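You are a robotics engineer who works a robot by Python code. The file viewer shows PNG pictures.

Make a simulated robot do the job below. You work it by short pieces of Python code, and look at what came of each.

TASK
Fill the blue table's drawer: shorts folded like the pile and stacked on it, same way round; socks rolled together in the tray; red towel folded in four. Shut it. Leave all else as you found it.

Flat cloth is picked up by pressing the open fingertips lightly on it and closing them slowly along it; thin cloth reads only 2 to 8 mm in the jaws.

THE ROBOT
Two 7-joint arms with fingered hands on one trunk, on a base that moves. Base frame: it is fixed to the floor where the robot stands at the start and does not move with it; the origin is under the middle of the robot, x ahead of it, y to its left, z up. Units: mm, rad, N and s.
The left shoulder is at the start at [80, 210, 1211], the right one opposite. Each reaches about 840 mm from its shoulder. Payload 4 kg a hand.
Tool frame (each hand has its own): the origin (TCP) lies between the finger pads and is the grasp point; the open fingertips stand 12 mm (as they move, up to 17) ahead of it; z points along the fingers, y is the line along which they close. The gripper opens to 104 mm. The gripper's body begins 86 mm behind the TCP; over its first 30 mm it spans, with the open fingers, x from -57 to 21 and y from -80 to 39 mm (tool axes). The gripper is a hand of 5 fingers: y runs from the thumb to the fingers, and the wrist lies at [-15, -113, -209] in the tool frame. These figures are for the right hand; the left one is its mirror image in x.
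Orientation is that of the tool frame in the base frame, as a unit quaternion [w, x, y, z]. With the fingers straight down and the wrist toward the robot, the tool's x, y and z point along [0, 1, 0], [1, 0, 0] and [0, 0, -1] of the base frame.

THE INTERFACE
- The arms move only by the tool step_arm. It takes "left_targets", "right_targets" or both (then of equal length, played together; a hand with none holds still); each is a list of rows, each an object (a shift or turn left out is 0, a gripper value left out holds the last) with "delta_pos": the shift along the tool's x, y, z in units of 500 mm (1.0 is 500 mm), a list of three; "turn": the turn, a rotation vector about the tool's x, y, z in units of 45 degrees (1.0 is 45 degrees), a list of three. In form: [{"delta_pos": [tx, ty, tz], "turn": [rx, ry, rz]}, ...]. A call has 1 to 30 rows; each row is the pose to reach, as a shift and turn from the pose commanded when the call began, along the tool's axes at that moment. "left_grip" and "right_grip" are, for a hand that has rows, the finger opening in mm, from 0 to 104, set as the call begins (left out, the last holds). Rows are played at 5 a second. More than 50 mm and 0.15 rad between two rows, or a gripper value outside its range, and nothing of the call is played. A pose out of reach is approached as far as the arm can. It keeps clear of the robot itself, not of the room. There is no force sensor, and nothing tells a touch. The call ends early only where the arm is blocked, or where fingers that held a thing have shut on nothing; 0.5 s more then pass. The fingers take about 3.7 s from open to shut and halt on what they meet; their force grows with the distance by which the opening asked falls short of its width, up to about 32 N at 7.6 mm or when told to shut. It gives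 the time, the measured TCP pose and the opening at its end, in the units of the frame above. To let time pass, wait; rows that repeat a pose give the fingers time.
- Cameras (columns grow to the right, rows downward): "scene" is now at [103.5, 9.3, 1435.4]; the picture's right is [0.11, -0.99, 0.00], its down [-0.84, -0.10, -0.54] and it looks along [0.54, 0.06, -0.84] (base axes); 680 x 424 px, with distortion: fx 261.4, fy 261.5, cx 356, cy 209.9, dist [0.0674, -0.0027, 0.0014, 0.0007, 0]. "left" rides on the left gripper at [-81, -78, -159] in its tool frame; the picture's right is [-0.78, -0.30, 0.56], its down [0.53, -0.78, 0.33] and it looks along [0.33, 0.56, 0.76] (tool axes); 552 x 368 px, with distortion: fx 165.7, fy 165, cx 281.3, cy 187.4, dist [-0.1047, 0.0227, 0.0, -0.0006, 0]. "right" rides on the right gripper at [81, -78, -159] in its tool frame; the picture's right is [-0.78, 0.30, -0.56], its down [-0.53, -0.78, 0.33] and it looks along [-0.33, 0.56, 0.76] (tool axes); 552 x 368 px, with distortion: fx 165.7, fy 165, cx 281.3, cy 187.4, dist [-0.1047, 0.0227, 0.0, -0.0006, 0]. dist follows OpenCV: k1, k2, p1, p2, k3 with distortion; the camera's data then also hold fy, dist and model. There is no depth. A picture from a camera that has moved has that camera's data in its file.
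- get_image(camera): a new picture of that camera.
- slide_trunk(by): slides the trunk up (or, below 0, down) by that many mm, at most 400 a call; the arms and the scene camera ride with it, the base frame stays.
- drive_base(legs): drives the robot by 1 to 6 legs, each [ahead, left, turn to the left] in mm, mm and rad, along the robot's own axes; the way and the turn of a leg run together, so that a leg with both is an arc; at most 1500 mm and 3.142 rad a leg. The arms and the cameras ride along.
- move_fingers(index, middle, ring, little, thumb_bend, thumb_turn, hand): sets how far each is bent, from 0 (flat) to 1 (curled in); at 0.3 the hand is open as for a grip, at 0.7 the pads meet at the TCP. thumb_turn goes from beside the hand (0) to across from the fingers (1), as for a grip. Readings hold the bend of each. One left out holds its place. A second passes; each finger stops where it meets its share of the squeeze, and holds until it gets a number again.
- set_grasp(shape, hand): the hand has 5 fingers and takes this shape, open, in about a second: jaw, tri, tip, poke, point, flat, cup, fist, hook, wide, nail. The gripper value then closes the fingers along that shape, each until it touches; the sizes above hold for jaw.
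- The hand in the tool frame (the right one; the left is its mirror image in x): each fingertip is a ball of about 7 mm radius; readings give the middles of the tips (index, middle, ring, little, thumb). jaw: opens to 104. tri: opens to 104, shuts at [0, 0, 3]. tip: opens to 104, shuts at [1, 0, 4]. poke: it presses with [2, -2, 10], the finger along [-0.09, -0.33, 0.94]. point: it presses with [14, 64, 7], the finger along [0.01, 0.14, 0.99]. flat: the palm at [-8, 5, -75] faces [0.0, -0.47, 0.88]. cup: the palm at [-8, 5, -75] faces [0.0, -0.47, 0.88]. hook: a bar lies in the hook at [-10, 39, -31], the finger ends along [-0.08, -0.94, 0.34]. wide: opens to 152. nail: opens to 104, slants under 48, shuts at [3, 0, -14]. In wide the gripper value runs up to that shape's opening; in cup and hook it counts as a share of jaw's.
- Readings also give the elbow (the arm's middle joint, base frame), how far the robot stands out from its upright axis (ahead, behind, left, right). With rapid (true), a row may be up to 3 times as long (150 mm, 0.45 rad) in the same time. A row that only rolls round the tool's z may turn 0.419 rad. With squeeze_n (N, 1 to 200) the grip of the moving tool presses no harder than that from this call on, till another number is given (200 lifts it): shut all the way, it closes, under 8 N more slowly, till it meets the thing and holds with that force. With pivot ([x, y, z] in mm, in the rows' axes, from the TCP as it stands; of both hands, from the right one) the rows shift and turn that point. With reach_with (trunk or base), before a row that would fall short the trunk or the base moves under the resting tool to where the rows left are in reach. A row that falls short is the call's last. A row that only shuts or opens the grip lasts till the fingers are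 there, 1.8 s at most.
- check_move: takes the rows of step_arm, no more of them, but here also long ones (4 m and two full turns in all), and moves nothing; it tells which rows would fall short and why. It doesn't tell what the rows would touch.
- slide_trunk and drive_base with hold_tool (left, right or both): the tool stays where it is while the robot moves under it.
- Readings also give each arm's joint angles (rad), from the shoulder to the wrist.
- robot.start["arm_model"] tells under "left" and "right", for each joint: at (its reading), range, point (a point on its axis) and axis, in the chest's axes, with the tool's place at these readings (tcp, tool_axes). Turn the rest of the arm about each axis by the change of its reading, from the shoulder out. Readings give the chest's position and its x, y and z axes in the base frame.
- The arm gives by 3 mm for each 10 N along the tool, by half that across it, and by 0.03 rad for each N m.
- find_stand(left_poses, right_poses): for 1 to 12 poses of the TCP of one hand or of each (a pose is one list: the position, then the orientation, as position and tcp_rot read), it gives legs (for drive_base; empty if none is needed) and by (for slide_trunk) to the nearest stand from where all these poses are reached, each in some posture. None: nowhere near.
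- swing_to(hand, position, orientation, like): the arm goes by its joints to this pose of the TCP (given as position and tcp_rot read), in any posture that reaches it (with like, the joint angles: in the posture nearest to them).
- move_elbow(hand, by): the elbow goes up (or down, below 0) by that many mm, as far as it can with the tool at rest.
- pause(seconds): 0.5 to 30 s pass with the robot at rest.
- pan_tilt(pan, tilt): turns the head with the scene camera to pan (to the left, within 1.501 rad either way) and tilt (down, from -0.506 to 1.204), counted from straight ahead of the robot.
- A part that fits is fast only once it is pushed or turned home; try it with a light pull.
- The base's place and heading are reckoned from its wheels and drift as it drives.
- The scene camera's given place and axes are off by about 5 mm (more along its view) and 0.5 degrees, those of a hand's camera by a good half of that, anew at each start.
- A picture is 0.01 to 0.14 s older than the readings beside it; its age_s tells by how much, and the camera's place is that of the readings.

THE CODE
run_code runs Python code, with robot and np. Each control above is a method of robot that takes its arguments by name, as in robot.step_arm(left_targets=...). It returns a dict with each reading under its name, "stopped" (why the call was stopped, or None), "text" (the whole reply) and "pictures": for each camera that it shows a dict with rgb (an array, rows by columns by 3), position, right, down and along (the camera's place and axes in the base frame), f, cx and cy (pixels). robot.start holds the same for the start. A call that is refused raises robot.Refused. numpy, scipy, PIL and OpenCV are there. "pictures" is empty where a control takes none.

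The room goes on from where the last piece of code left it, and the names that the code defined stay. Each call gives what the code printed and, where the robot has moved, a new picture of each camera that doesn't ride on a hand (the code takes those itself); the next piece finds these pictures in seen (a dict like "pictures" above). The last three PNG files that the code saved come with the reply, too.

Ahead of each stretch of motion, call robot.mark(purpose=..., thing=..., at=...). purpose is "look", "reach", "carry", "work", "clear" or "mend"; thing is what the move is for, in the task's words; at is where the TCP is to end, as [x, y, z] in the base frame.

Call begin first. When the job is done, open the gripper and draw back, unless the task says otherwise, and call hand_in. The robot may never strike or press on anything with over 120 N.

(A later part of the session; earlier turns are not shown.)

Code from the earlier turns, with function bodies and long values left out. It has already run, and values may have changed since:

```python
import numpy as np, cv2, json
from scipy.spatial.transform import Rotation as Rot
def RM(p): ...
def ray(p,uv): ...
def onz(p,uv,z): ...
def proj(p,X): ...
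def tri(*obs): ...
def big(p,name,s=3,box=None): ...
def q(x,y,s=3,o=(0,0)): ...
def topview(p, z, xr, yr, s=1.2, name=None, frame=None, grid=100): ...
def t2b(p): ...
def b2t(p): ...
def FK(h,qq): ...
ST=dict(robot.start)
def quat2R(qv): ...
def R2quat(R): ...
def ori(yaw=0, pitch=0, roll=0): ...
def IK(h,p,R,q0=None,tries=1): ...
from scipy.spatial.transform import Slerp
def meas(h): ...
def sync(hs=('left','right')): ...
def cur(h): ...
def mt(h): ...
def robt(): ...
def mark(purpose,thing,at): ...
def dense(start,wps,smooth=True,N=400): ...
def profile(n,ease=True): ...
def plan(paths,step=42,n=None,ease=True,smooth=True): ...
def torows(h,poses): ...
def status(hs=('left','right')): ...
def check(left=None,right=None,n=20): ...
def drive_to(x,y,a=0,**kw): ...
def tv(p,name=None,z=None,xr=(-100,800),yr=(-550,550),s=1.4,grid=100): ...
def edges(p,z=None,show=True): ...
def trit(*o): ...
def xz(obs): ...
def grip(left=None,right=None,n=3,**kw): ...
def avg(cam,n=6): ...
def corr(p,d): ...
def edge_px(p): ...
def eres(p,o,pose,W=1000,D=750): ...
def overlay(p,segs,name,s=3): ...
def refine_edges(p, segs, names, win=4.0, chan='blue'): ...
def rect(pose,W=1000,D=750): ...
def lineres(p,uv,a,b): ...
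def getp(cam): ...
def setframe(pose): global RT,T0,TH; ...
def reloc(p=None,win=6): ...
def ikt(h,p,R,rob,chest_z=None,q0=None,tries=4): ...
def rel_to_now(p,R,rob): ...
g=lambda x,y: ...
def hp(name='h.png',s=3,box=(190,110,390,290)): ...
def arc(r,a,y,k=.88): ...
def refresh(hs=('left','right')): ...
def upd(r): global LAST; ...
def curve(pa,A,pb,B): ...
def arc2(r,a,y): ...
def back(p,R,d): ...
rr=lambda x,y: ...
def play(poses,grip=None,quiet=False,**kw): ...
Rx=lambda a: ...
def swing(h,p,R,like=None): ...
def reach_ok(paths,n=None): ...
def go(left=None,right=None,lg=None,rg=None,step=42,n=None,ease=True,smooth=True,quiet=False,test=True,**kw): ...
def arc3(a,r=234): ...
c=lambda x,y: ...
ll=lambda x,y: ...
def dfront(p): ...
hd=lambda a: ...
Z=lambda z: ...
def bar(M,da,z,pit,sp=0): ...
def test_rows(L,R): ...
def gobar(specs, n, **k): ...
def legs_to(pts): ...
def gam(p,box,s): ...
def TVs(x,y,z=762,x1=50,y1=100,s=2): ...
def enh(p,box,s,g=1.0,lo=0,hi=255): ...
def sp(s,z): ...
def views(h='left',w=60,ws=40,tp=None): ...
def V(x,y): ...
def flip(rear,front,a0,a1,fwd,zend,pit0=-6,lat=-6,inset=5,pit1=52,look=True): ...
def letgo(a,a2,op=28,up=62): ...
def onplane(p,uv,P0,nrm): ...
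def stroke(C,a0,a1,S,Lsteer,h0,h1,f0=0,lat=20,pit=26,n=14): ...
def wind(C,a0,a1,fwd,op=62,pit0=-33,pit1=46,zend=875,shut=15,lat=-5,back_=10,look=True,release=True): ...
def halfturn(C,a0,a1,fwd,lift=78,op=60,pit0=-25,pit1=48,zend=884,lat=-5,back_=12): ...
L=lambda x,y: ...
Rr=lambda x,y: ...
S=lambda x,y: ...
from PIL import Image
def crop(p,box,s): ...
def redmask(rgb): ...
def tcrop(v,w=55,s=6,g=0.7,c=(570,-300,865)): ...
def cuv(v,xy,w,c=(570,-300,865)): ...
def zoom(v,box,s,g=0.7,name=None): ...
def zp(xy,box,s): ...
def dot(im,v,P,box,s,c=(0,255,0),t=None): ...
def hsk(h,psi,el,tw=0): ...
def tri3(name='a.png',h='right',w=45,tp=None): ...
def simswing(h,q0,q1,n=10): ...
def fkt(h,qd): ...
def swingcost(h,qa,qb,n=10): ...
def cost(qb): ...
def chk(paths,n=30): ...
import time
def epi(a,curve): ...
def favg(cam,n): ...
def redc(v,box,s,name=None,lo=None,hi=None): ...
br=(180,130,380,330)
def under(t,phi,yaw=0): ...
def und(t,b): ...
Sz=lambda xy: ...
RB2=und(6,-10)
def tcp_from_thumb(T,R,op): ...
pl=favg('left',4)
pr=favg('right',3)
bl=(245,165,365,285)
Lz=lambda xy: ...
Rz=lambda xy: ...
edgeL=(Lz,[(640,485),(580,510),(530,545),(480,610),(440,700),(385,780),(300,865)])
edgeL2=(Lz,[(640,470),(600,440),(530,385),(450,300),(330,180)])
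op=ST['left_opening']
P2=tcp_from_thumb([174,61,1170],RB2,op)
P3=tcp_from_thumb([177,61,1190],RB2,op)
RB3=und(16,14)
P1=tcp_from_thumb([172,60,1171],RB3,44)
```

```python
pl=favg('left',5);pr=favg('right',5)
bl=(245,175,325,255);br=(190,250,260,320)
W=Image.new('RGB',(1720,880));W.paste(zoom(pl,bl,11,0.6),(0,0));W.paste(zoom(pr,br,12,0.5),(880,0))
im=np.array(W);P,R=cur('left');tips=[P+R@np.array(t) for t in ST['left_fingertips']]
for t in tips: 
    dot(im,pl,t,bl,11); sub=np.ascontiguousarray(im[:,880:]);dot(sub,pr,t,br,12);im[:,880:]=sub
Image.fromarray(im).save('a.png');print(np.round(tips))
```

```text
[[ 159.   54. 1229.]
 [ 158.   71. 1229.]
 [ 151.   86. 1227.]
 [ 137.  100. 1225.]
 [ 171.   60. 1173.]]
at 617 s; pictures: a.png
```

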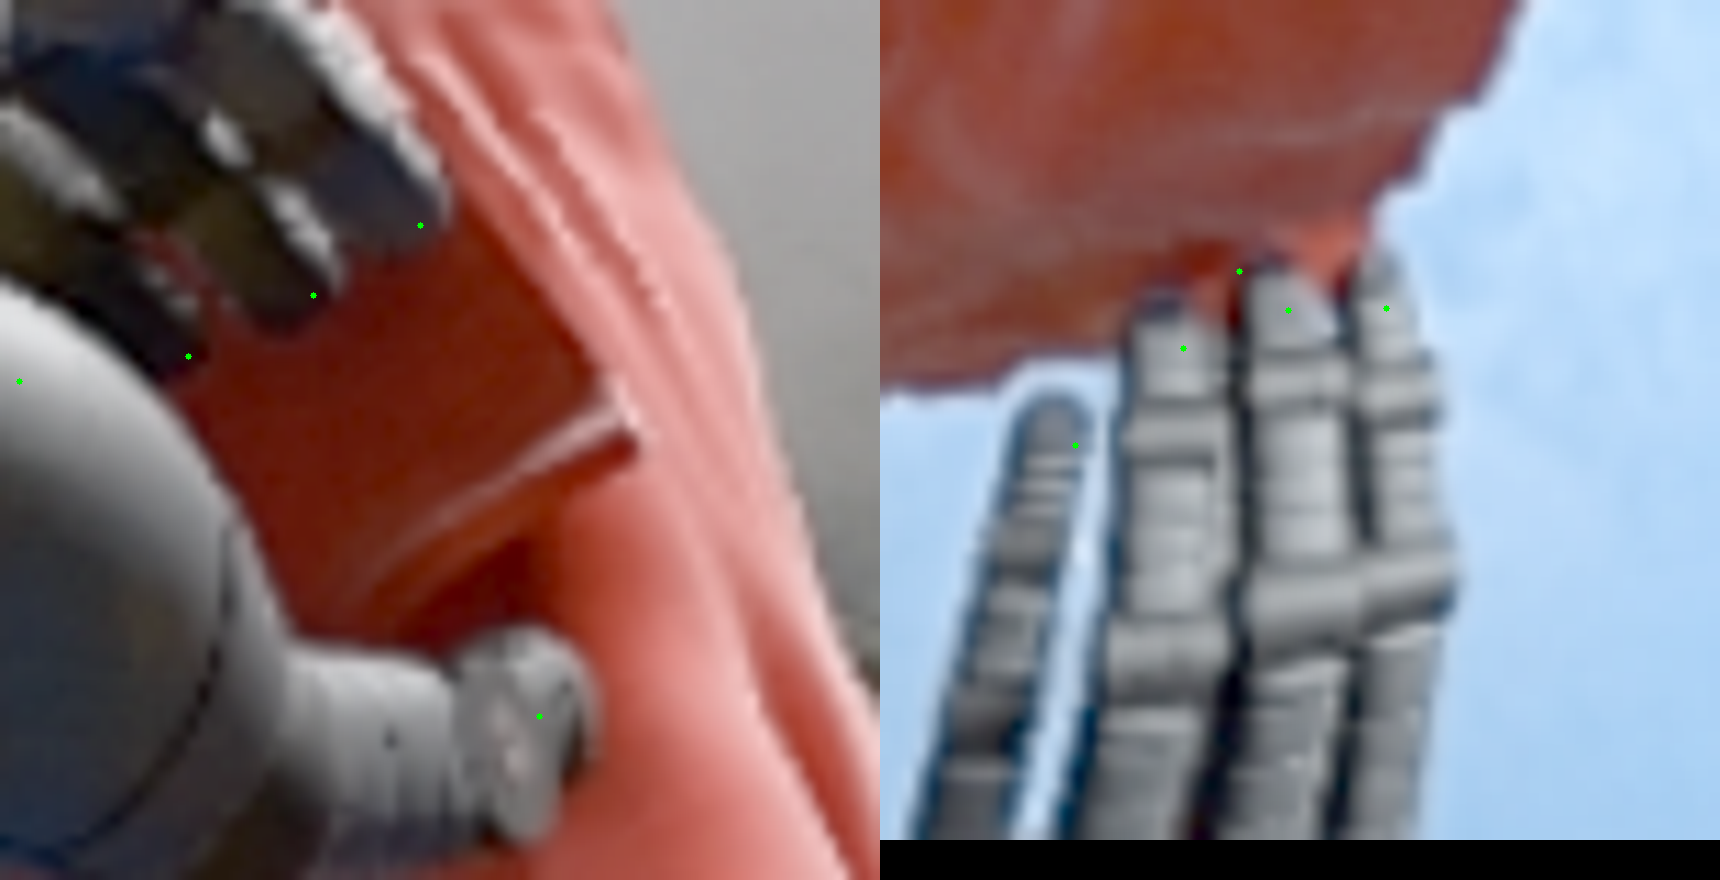

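```python
P,R=cur('left')
Pe=tcp_from_thumb([175,58,1178],R,2)
Pm=tcp_from_thumb([176,58,1173],R,20)
go(left=[(Pm,R),(Pe,R)],lg=0,n=6,ease=False); grip(left=0,n=3)
print(ST['left_bend'],ST['left_fingertips'])
tri3('a.png','left',40,np.array([168,55,1190.]))
```

```text
left at [ 170.4   58.8 1185.1] err [0.2 1.2 0. ] ang 0.3 open 0.0 elbow [-118.  270. 1193.] q [ -49.   46.  -52.   11.  -96. -107.  130.]
left at [ 170.5   58.7 1185.1] err [0.3 1.1 0. ] ang 0.3 open 0.0 elbow [-118.  270. 1193.] q [ -49.   46.  -52.   11.  -96. -107.  130.]
[0.7, 0.71, 0.72, 0.72, 0.7, 1.0] [[-6.8, 3.6, 3.9], [11.4, 0.4, 5.4], [27.6, -0.2, -0.3], [43.0, 0.6, -11.6], [-1.4, -4.5, 3.2]]
at 620 s; pictures: scene, a.png
```

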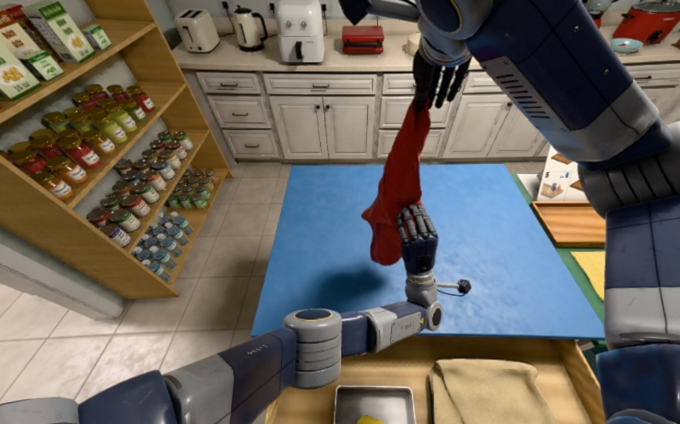

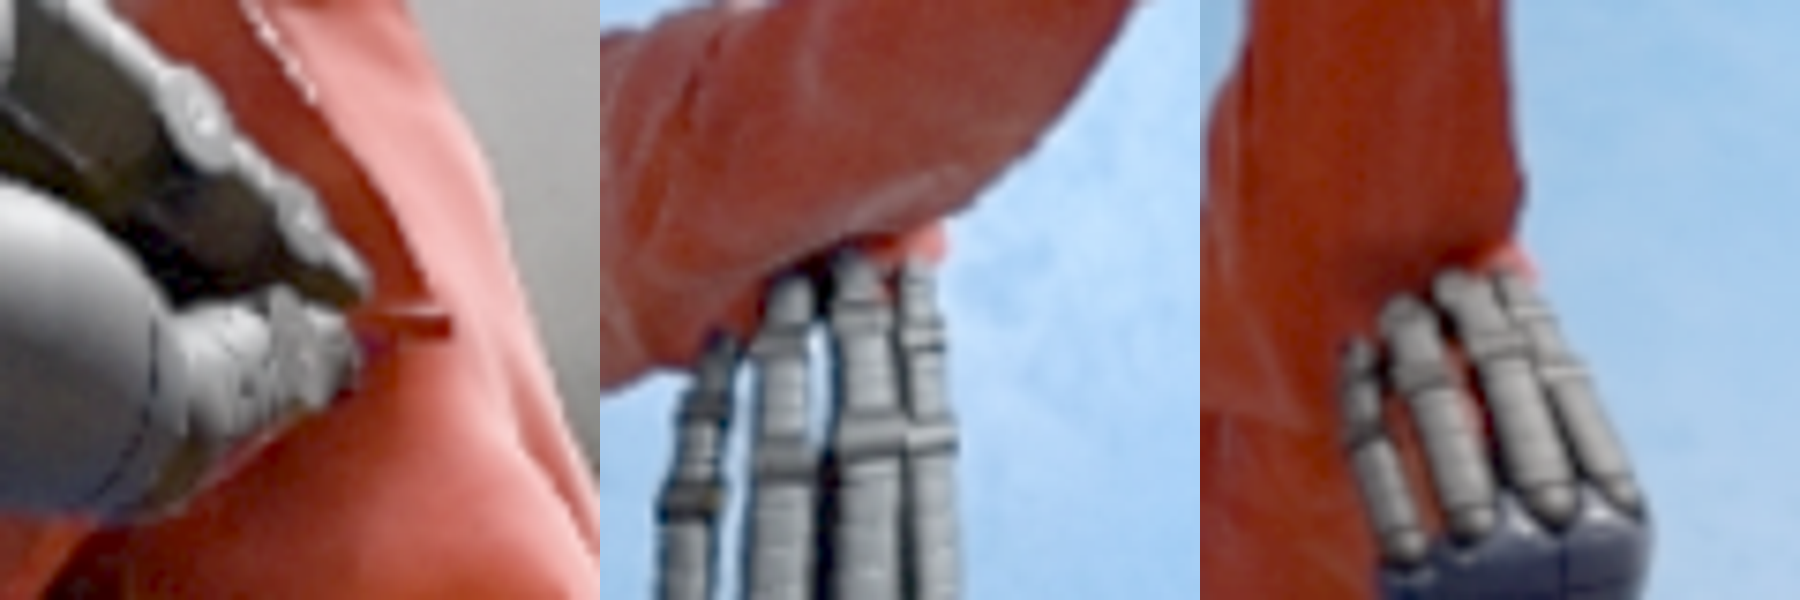

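```python
go(left=[([120,85,1195],und(10,0))],step=20)
time.sleep(1.5)
tri3('a.png','left',55,np.array([145,68,1195.]))
```

```text
left at [ 119.9   86.8 1195.4] err [-0.1  1.8  0.4] ang 0.1 open 0.0 elbow [-134.  382. 1141.] q [ -23.   28.  -65.   54. -112.  -96.  115.]
at 624 s; pictures: scene, a.png
```

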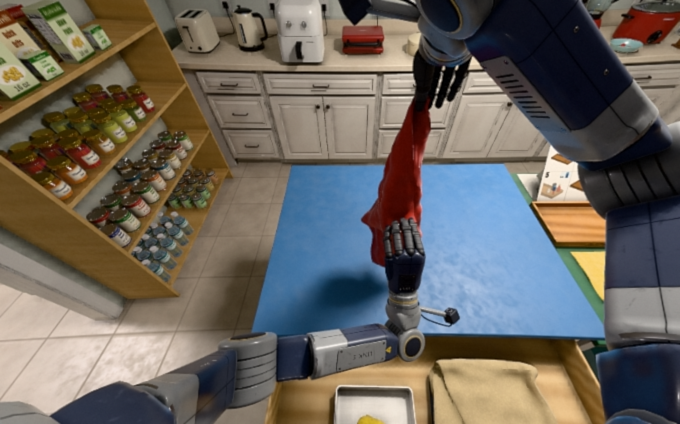

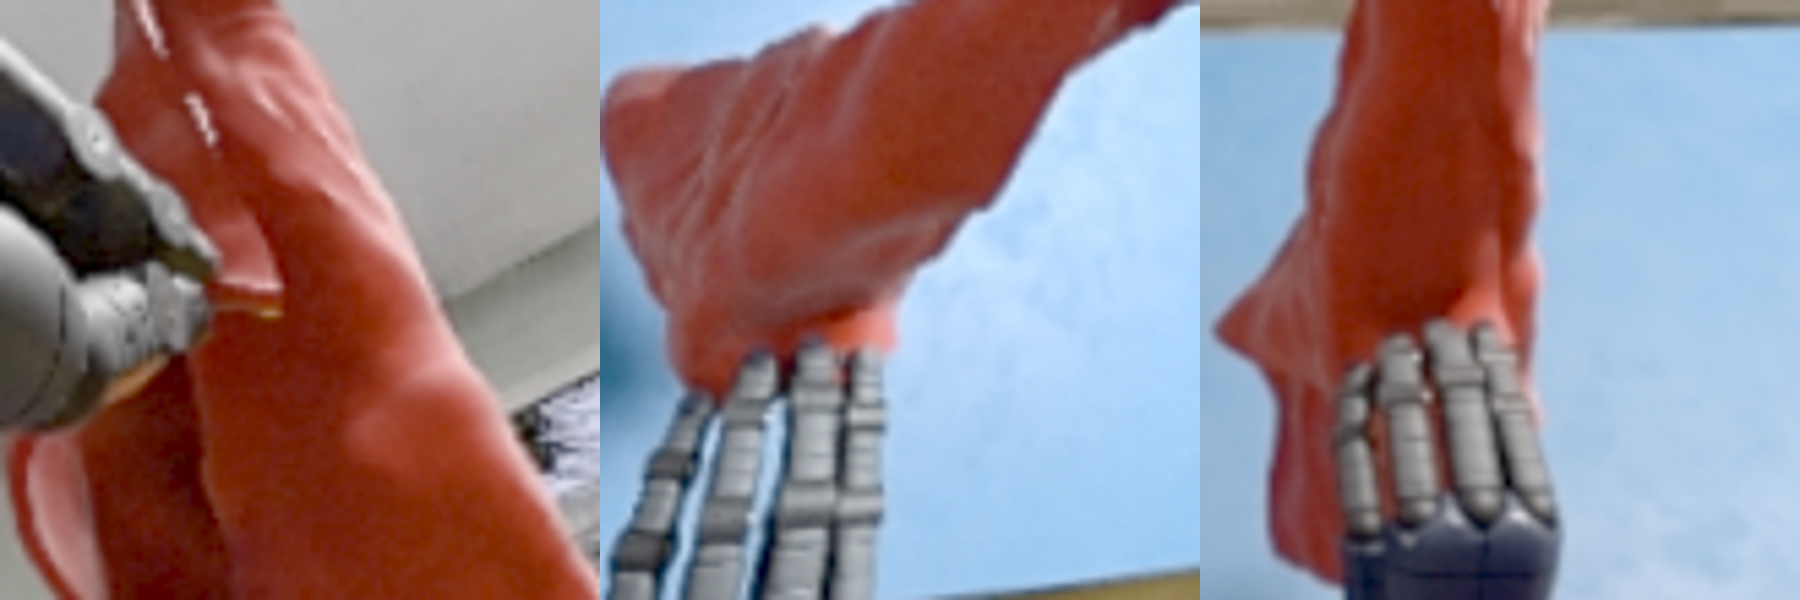

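```python
def two(L,Rr,n,ease=True):
    ps_=plan({'left':L,'right':Rr},n=n,ease=ease)
    d=[np.linalg.norm(a[0]-b[0]) for a,b in zip(ps_['left'],ps_['right'])]
    return ps_,np.round(d)
RLf=ori(-45,50);RRf=ori(30,40)
sl2=Slerp([0,1],Rot.from_matrix([cur('left')[1],RLf]))
Lp=[([110,190,1232],sl2(.35).as_matrix()),([150,275,1295],sl2(.72).as_matrix()),([200,305,1350],RLf)]
Rp=[([200,70,1350],RRf)]
ps_,d=two(Lp,Rp,18);print(d, chk({'left':Lp,'right':Rp}))
mark('work','red towel',[200,305,1350])
go(left=Lp,right=Rp,n=18)
time.sleep(2)
ps=favg('scene',3);big(ps,'a.png',2)
```

```text
[240. 233. 228. 223. 220. 218. 217. 216. 215. 215. 217. 218. 220. 223. 226. 230. 233. 235.] OK
left at [ 200.1  307.3 1350.4] err [0.1 2.3 0.4] ang 0.3 open 0.0 elbow [-163.  702. 1403.] q [ 68.  88. -92. 110. -40.   2. 128.]
right at [ 199.6   69.3 1351.6] err [-0.4 -0.7  1.6] ang 0.6 open 0.0 elbow [-148. -224. 1251.] q [ 56.  60. -59. 115.  56. -52.  11.]
at 633 s; pictures: scene, a.png
```

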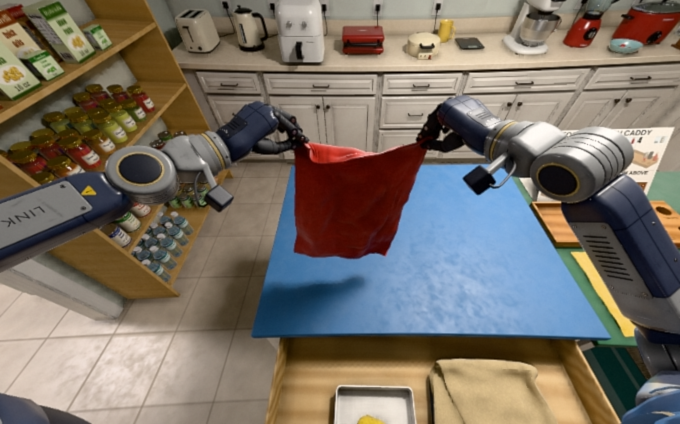

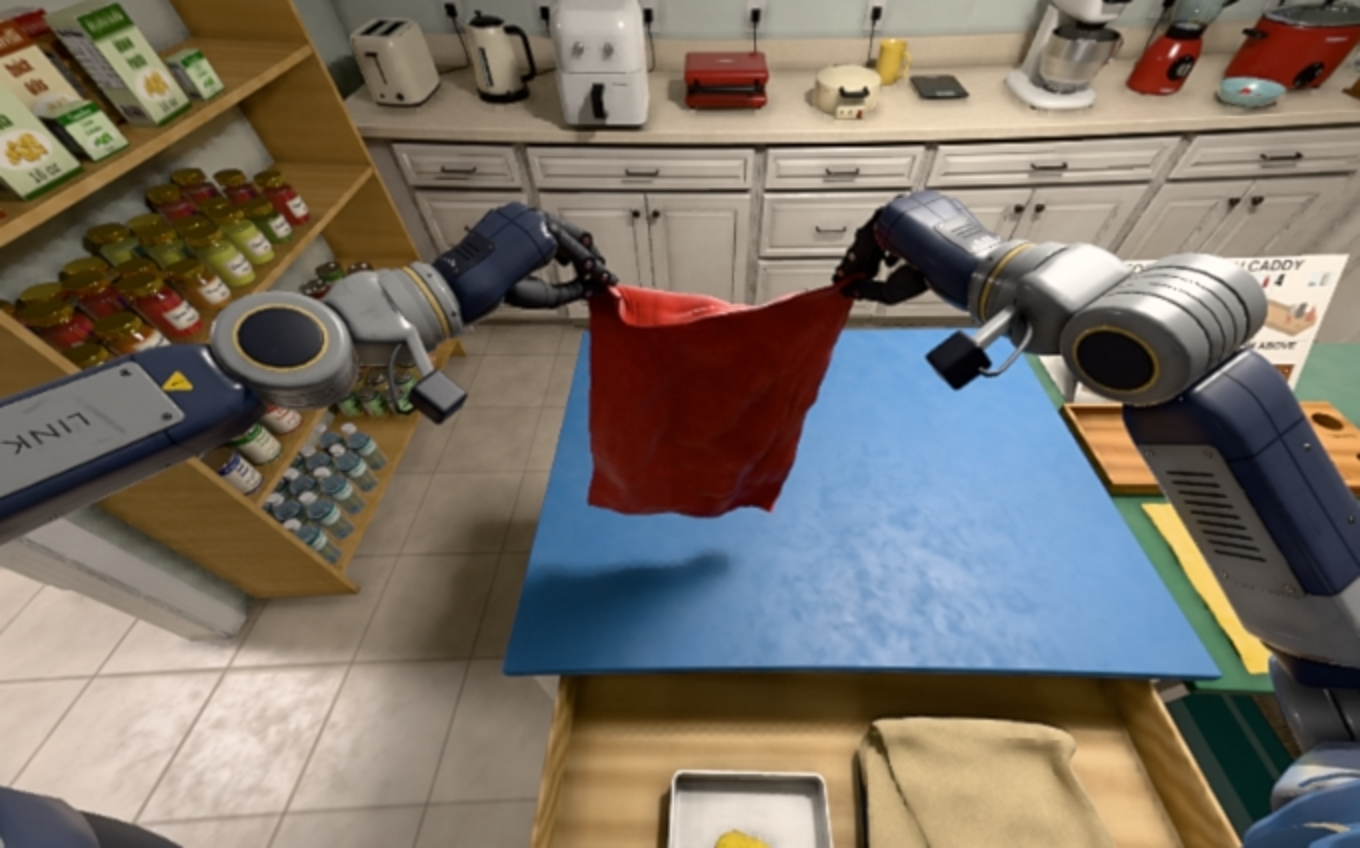

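```python
pl=favg('left',3);pr=favg('right',3)
bs=(275,120,445,275);zoom(ps,bs,6,0.5,'a.png');zoom(pl,(0,0,552,368),2,0.6,'l.png');zoom(pr,(0,0,552,368),2,0.6,'r.png')
Sp=lambda xy:onplane(ps,(xy[0]/2-.5,xy[1]/2-.5),np.array([205,0,0.]),np.array([1.,0,0]))
for xy in ((587,504),(772,513),(612,286),(845,288),(680,326)): print(xy,Sp(xy).round())
```

```text
(587, 504) [205. 393. 950.]
(772, 513) [205. 105. 919.]
(612, 286) [ 205.  298. 1346.]
(845, 288) [ 205.   71. 1342.]
(680, 326) [ 205.  234. 1297.]
at 633 s; pictures: a.png, l.png, r.png
```

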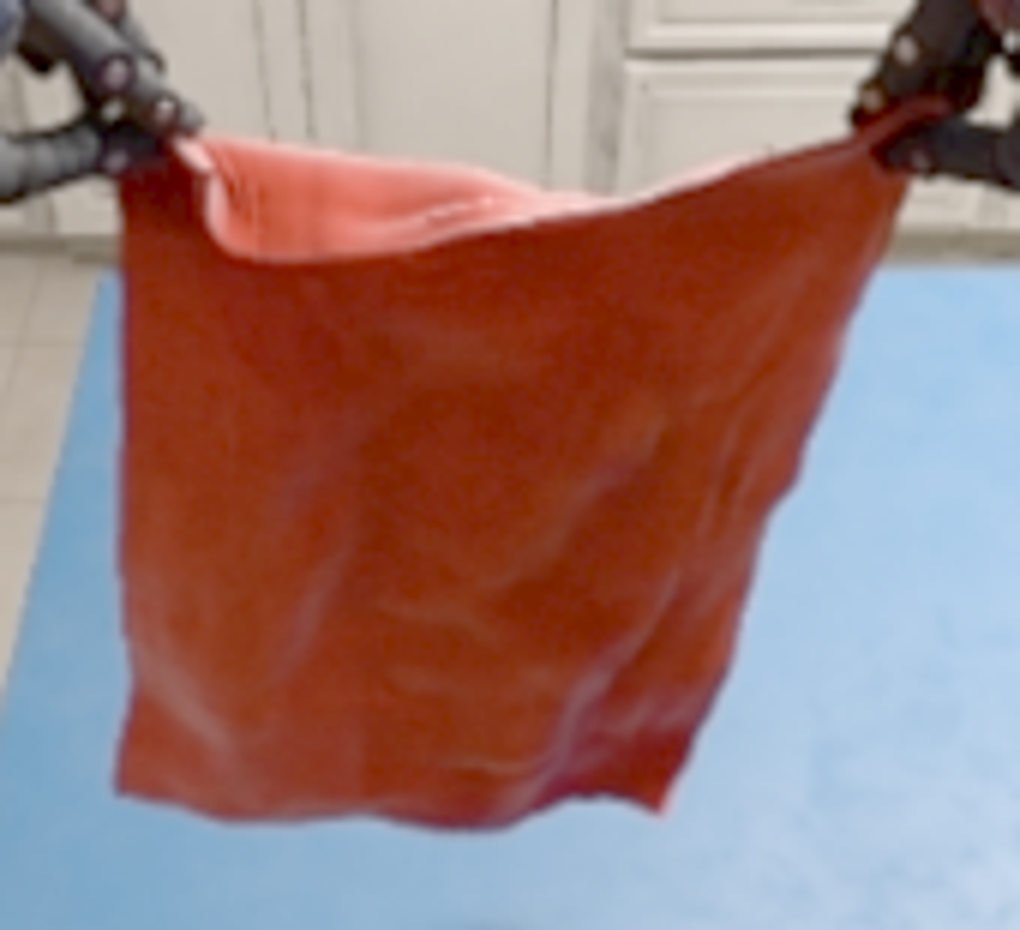

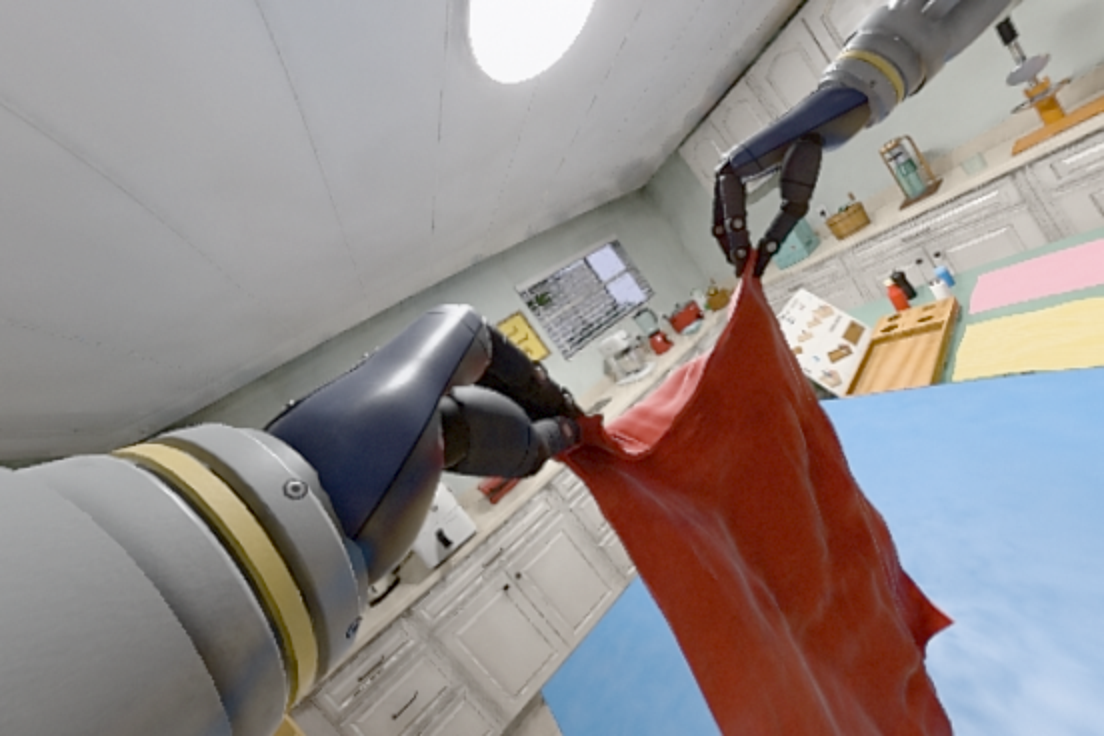

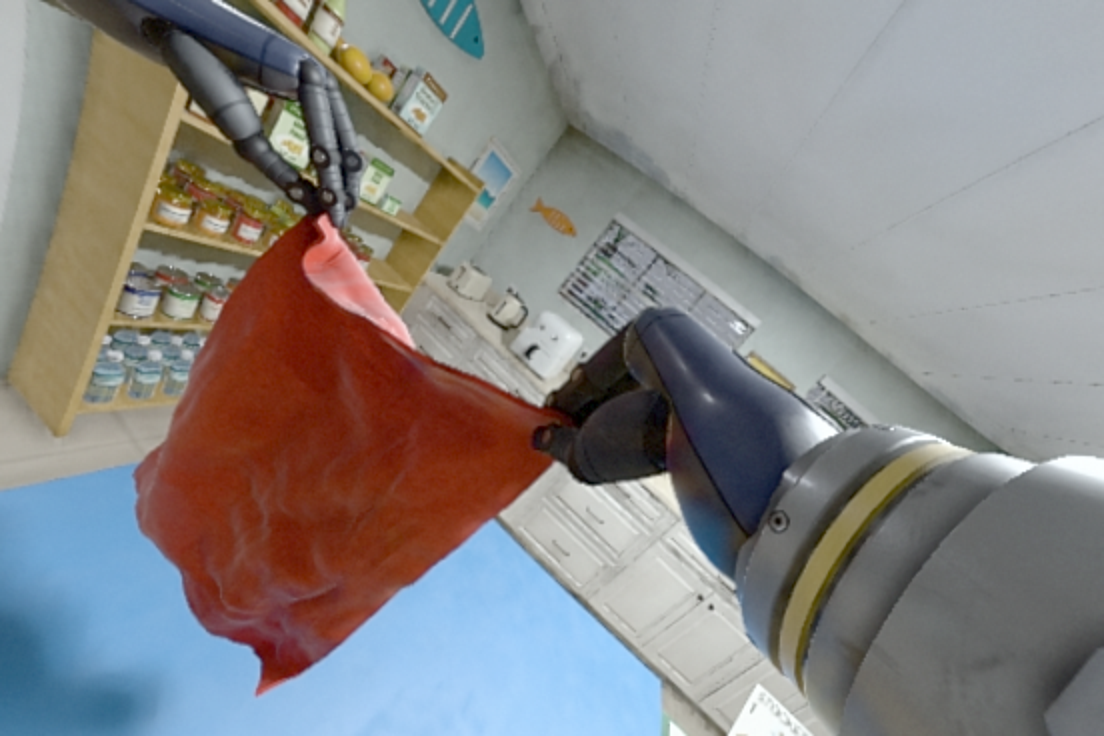

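```python
h2=lambda v,xy:(v,(xy[0]/2-.5,xy[1]/2-.5))
D=trit(h2(ps,(772,513)),h2(pr,(257,695)),h2(pl,(953,622)));print('D',D)
C=trit(h2(ps,(587,504)),h2(pr,(133,472)));print('C',C)
B=trit((ps,zp((178,140),bs,6)),h2(pr,(322,218)),h2(pl,(600,416)));print('B',B)
print('len right',np.linalg.norm(D[0]-mt('right')),'len left',np.linalg.norm(C[0]-mt('left')),'bottom',np.linalg.norm(C[0]-D[0]))
tri3('a.png','left',35);tri3('b.png','right',35)
```

```text
D (array([180.2, 112.6, 960.6]), [1.9, 1.5, 1.2])
C (array([186.7, 385.5, 979.3]), [0.0, 0.0])
B (array([ 186.1,  294.3, 1352.7]), [5.3, 0.6, 4.8])
len right 393.8809464800245 len left 379.487575554194 bottom 273.54621181804004
at 633 s; pictures: a.png, b.png
```

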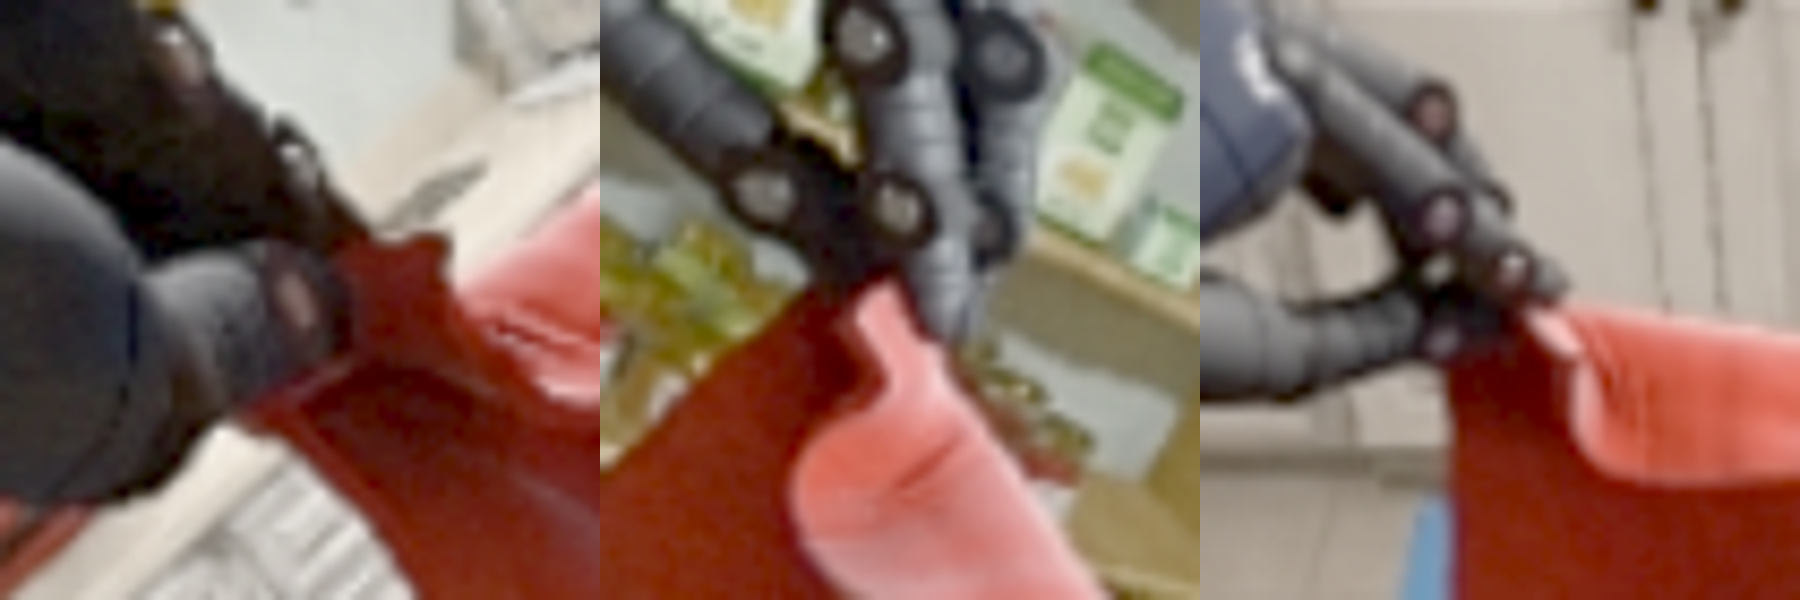

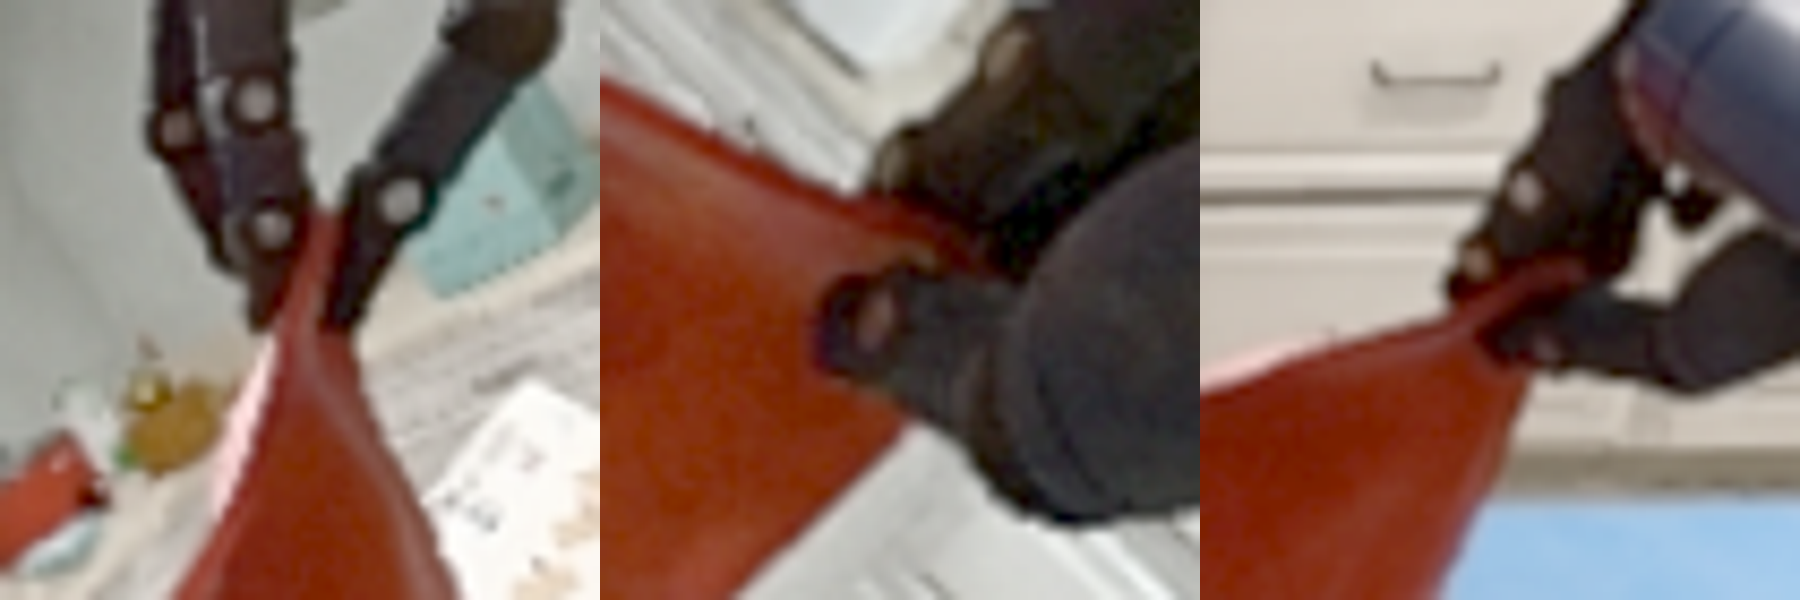

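```python
RLf=ori(-45,42);RRf=ori(35,40)
Lp=[([80,328,1262],RLf)];Rp=[([80,64,1274],RRf)]
print(chk({'left':Lp,'right':Rp}))
mark('work','red towel',[300,328,1040])
go(left=Lp,right=Rp,n=11)
time.sleep(2.5)
ps=favg('scene',3);big(ps,'a.png',2);pl=favg('left',2);pr=favg('right',2);big(pl,'l.png',2);big(pr,'r.png',2)
```

```text
OK
left at [  79.4  329.7 1262.3] err [-0.6  1.7  0.3] ang 0.3 open 0.0 elbow [-270.  718. 1391.] q [  89.   85. -107.  129.  -44.    1.  119.]
right at [  79.2   63.6 1275.8] err [-0.8 -0.4  1.8] ang 0.6 open 0.0 elbow [-299. -181. 1170.] q [ 92.  38. -82. 134.  65. -52. -12.]
at 638 s; pictures: scene, a.png, l.png, r.png
```

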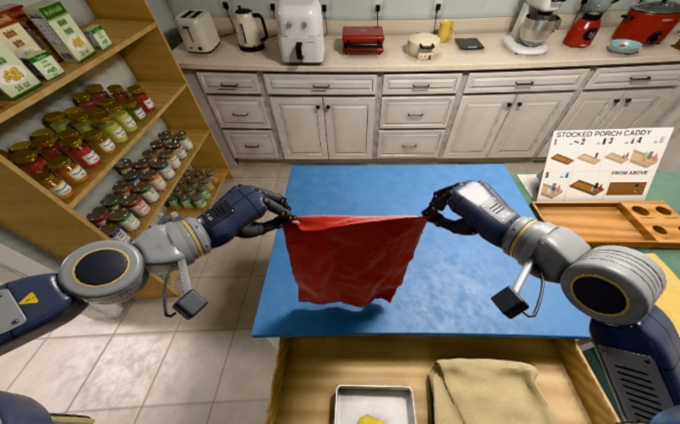

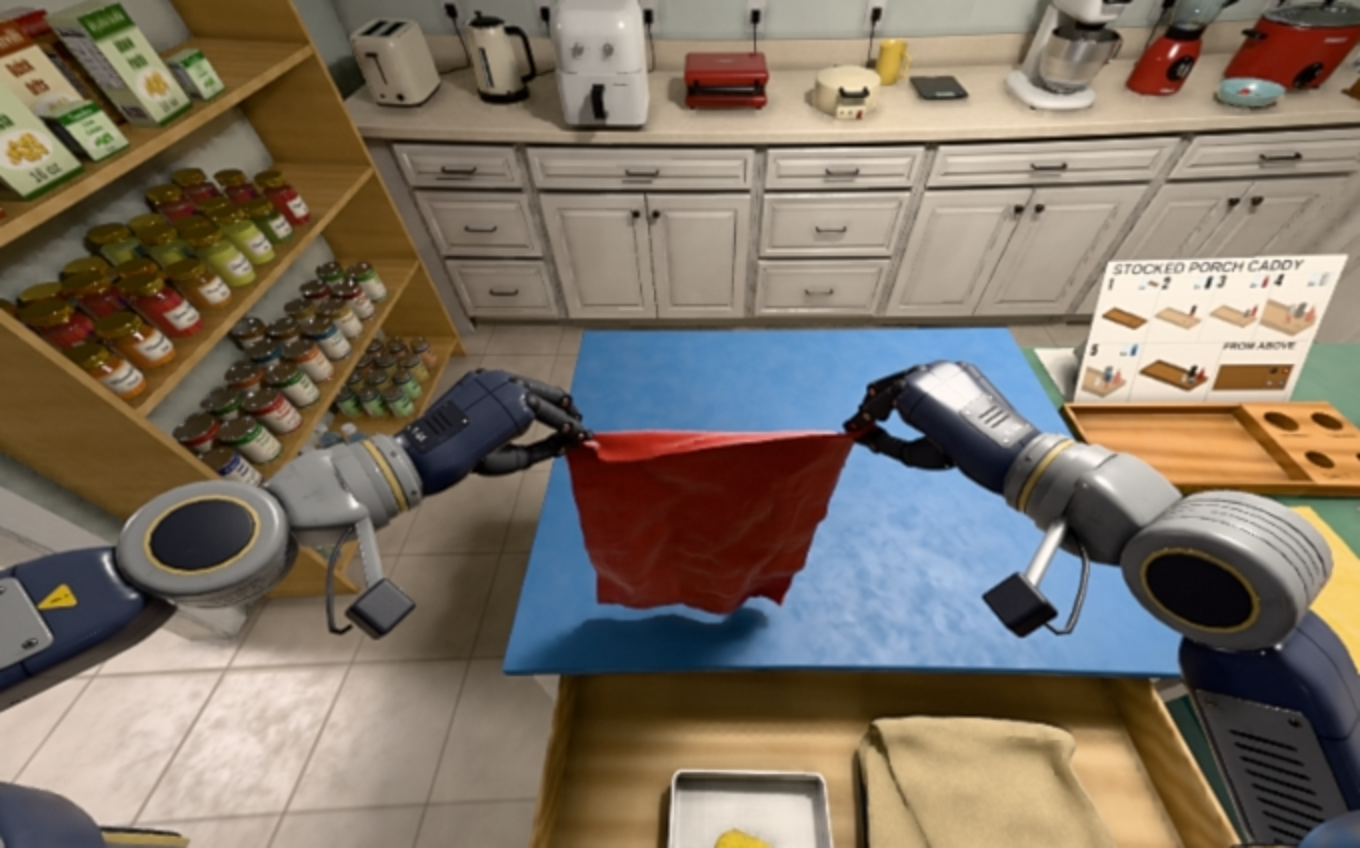

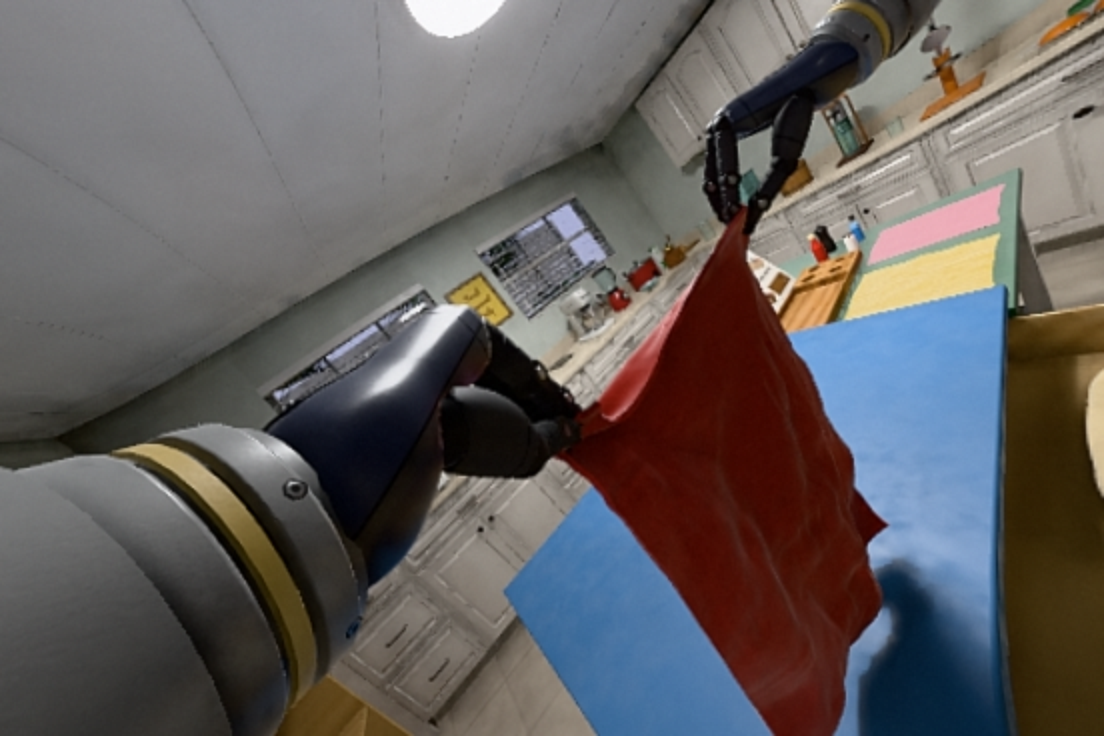

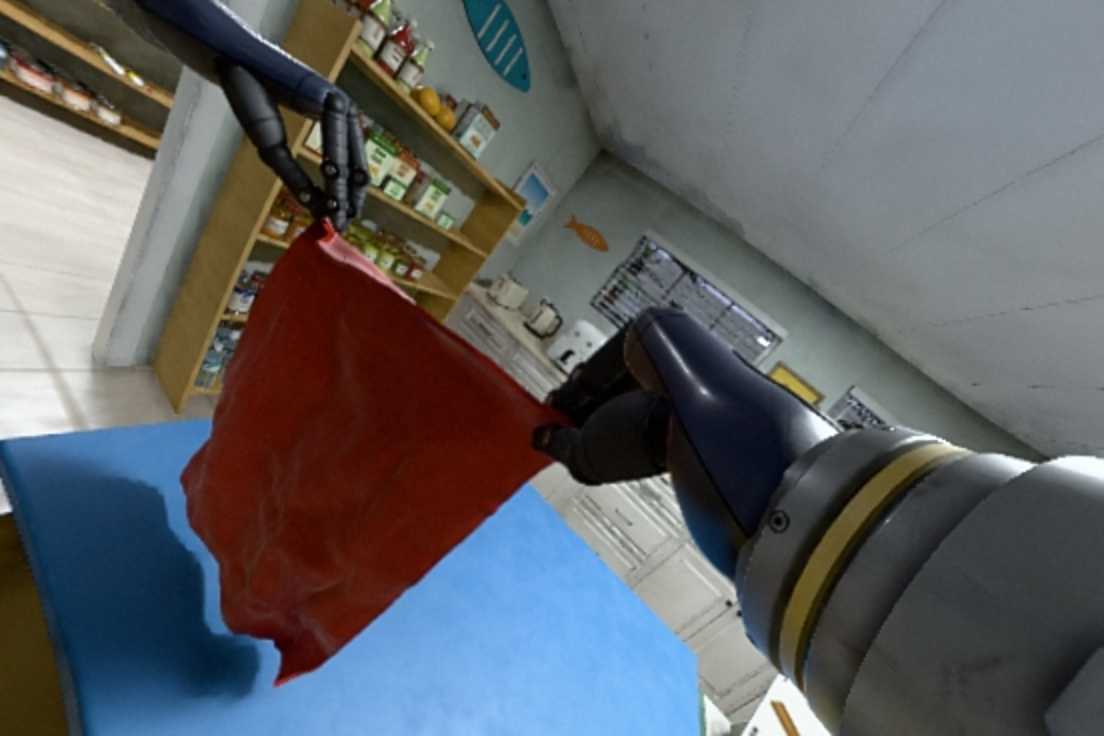

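```python
print('D',trit(h2(ps,(782,605)),h2(pr,(275,685)),h2(pl,(887,525))),'C',trit(h2(ps,(597,603)),h2(pr,(180,480))))
Lp=[([150,329,1206],ori(-43,38)),([315,329,1046],ori(-38,28))];Rp=[([150,63,1218],ori(35,36)),([315,63,1058],ori(33,28))]
go(left=Lp,right=Rp,n=16)
ps=favg('scene',4);big(ps,'a.png',2)
tv(ps,'b.png',z=846,xr=(-30,400),yr=(-30,480),s=2,grid=50)
pr=favg('right',2);big(pr,'r.png',2)
```

```text
D (array([ 68.1, 101.2, 887.8]), [2.0, 2.3, 1.1]) C (array([ 78.6, 372.2, 876.1]), [1.1, 1.1])
left at [ 314.1  329.3 1046.4] err [-0.9  0.3  0.4] ang 0.6 open 0.0 elbow [ -80.  612. 1272.] q [ 43.  62. -99.  64. -52.  12. 115.]
right at [ 313.4   63.2 1058.3] err [-1.6  0.2  0.3] ang 0.6 open 0.0 elbow [-130. -162. 1200.] q [ 43.  47. -72.  66.  79. -26. -40.]
at 642 s; pictures: scene, a.png, b.png, r.png
```

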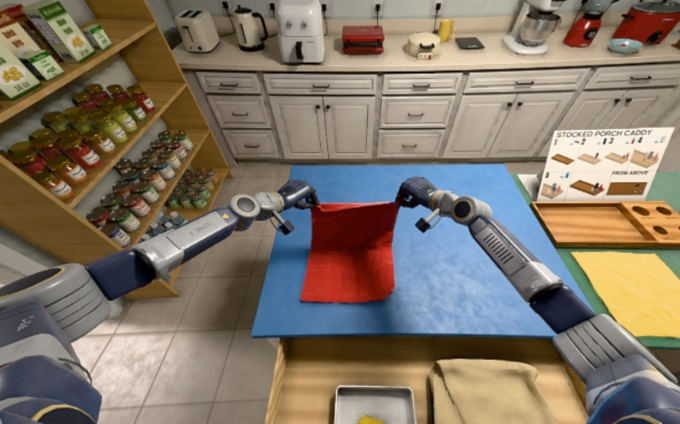

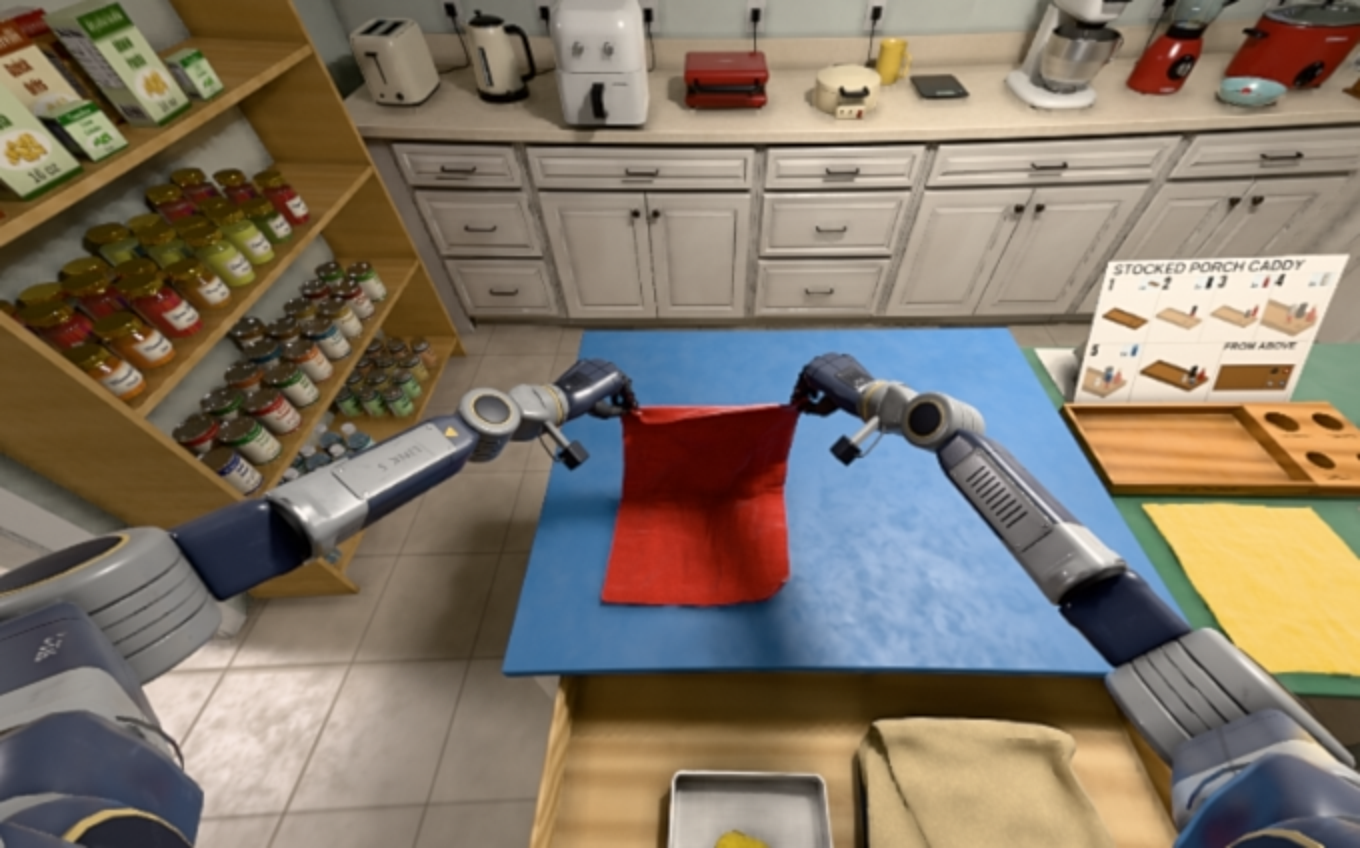

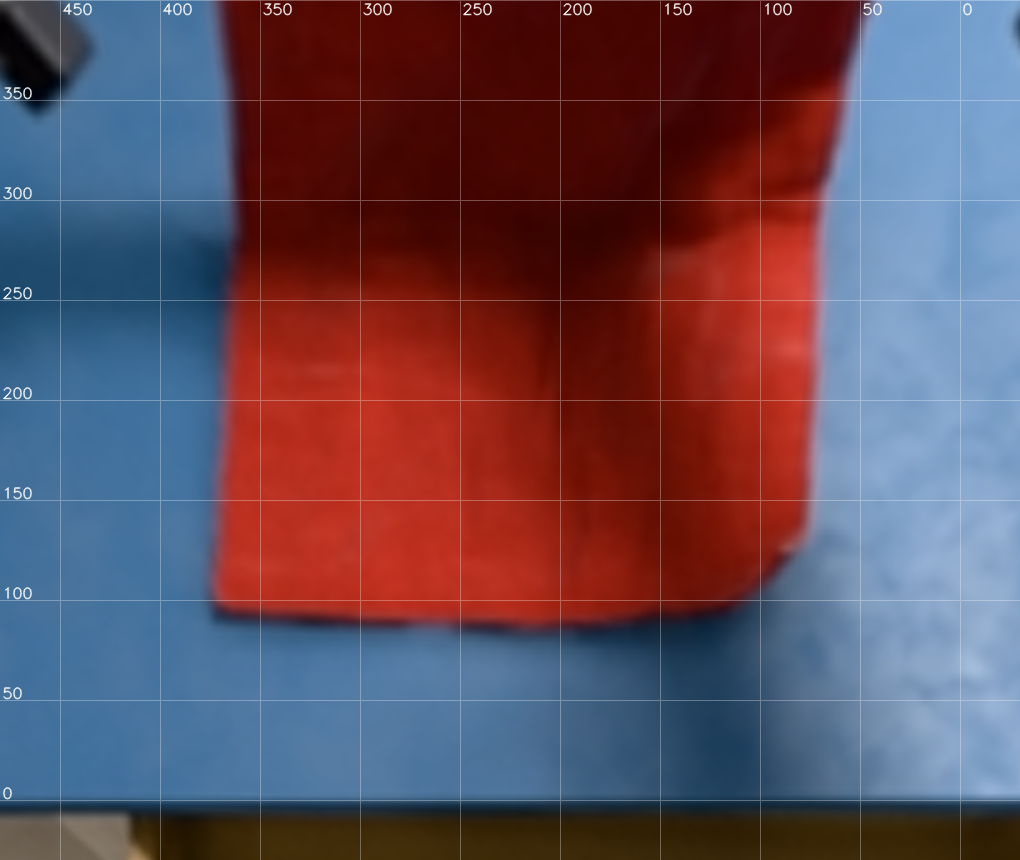

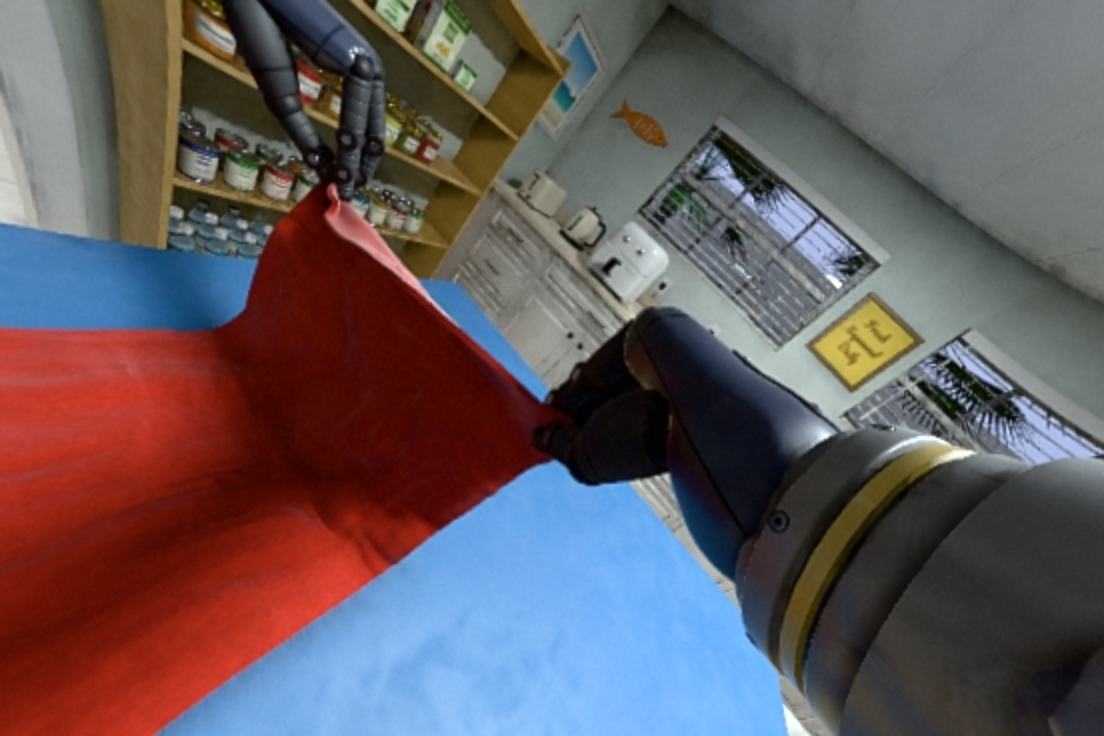

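```python
ps=favg('scene',10)
zoom(ps,(360,270,410,315),18,0.6,'a.png')
pl=favg('left',4);zoom(pl,(0,0,552,368),2,0.7,'l.png')
print((np.array(proj(pl,t2b([90,80,846]))).ravel()*2).round(),(np.array(proj(pr,t2b([90,80,846]))).ravel()*2).round())
```

```text
[1781.  369.] [-2772.  3015.]
at 642 s; pictures: a.png, l.png
```

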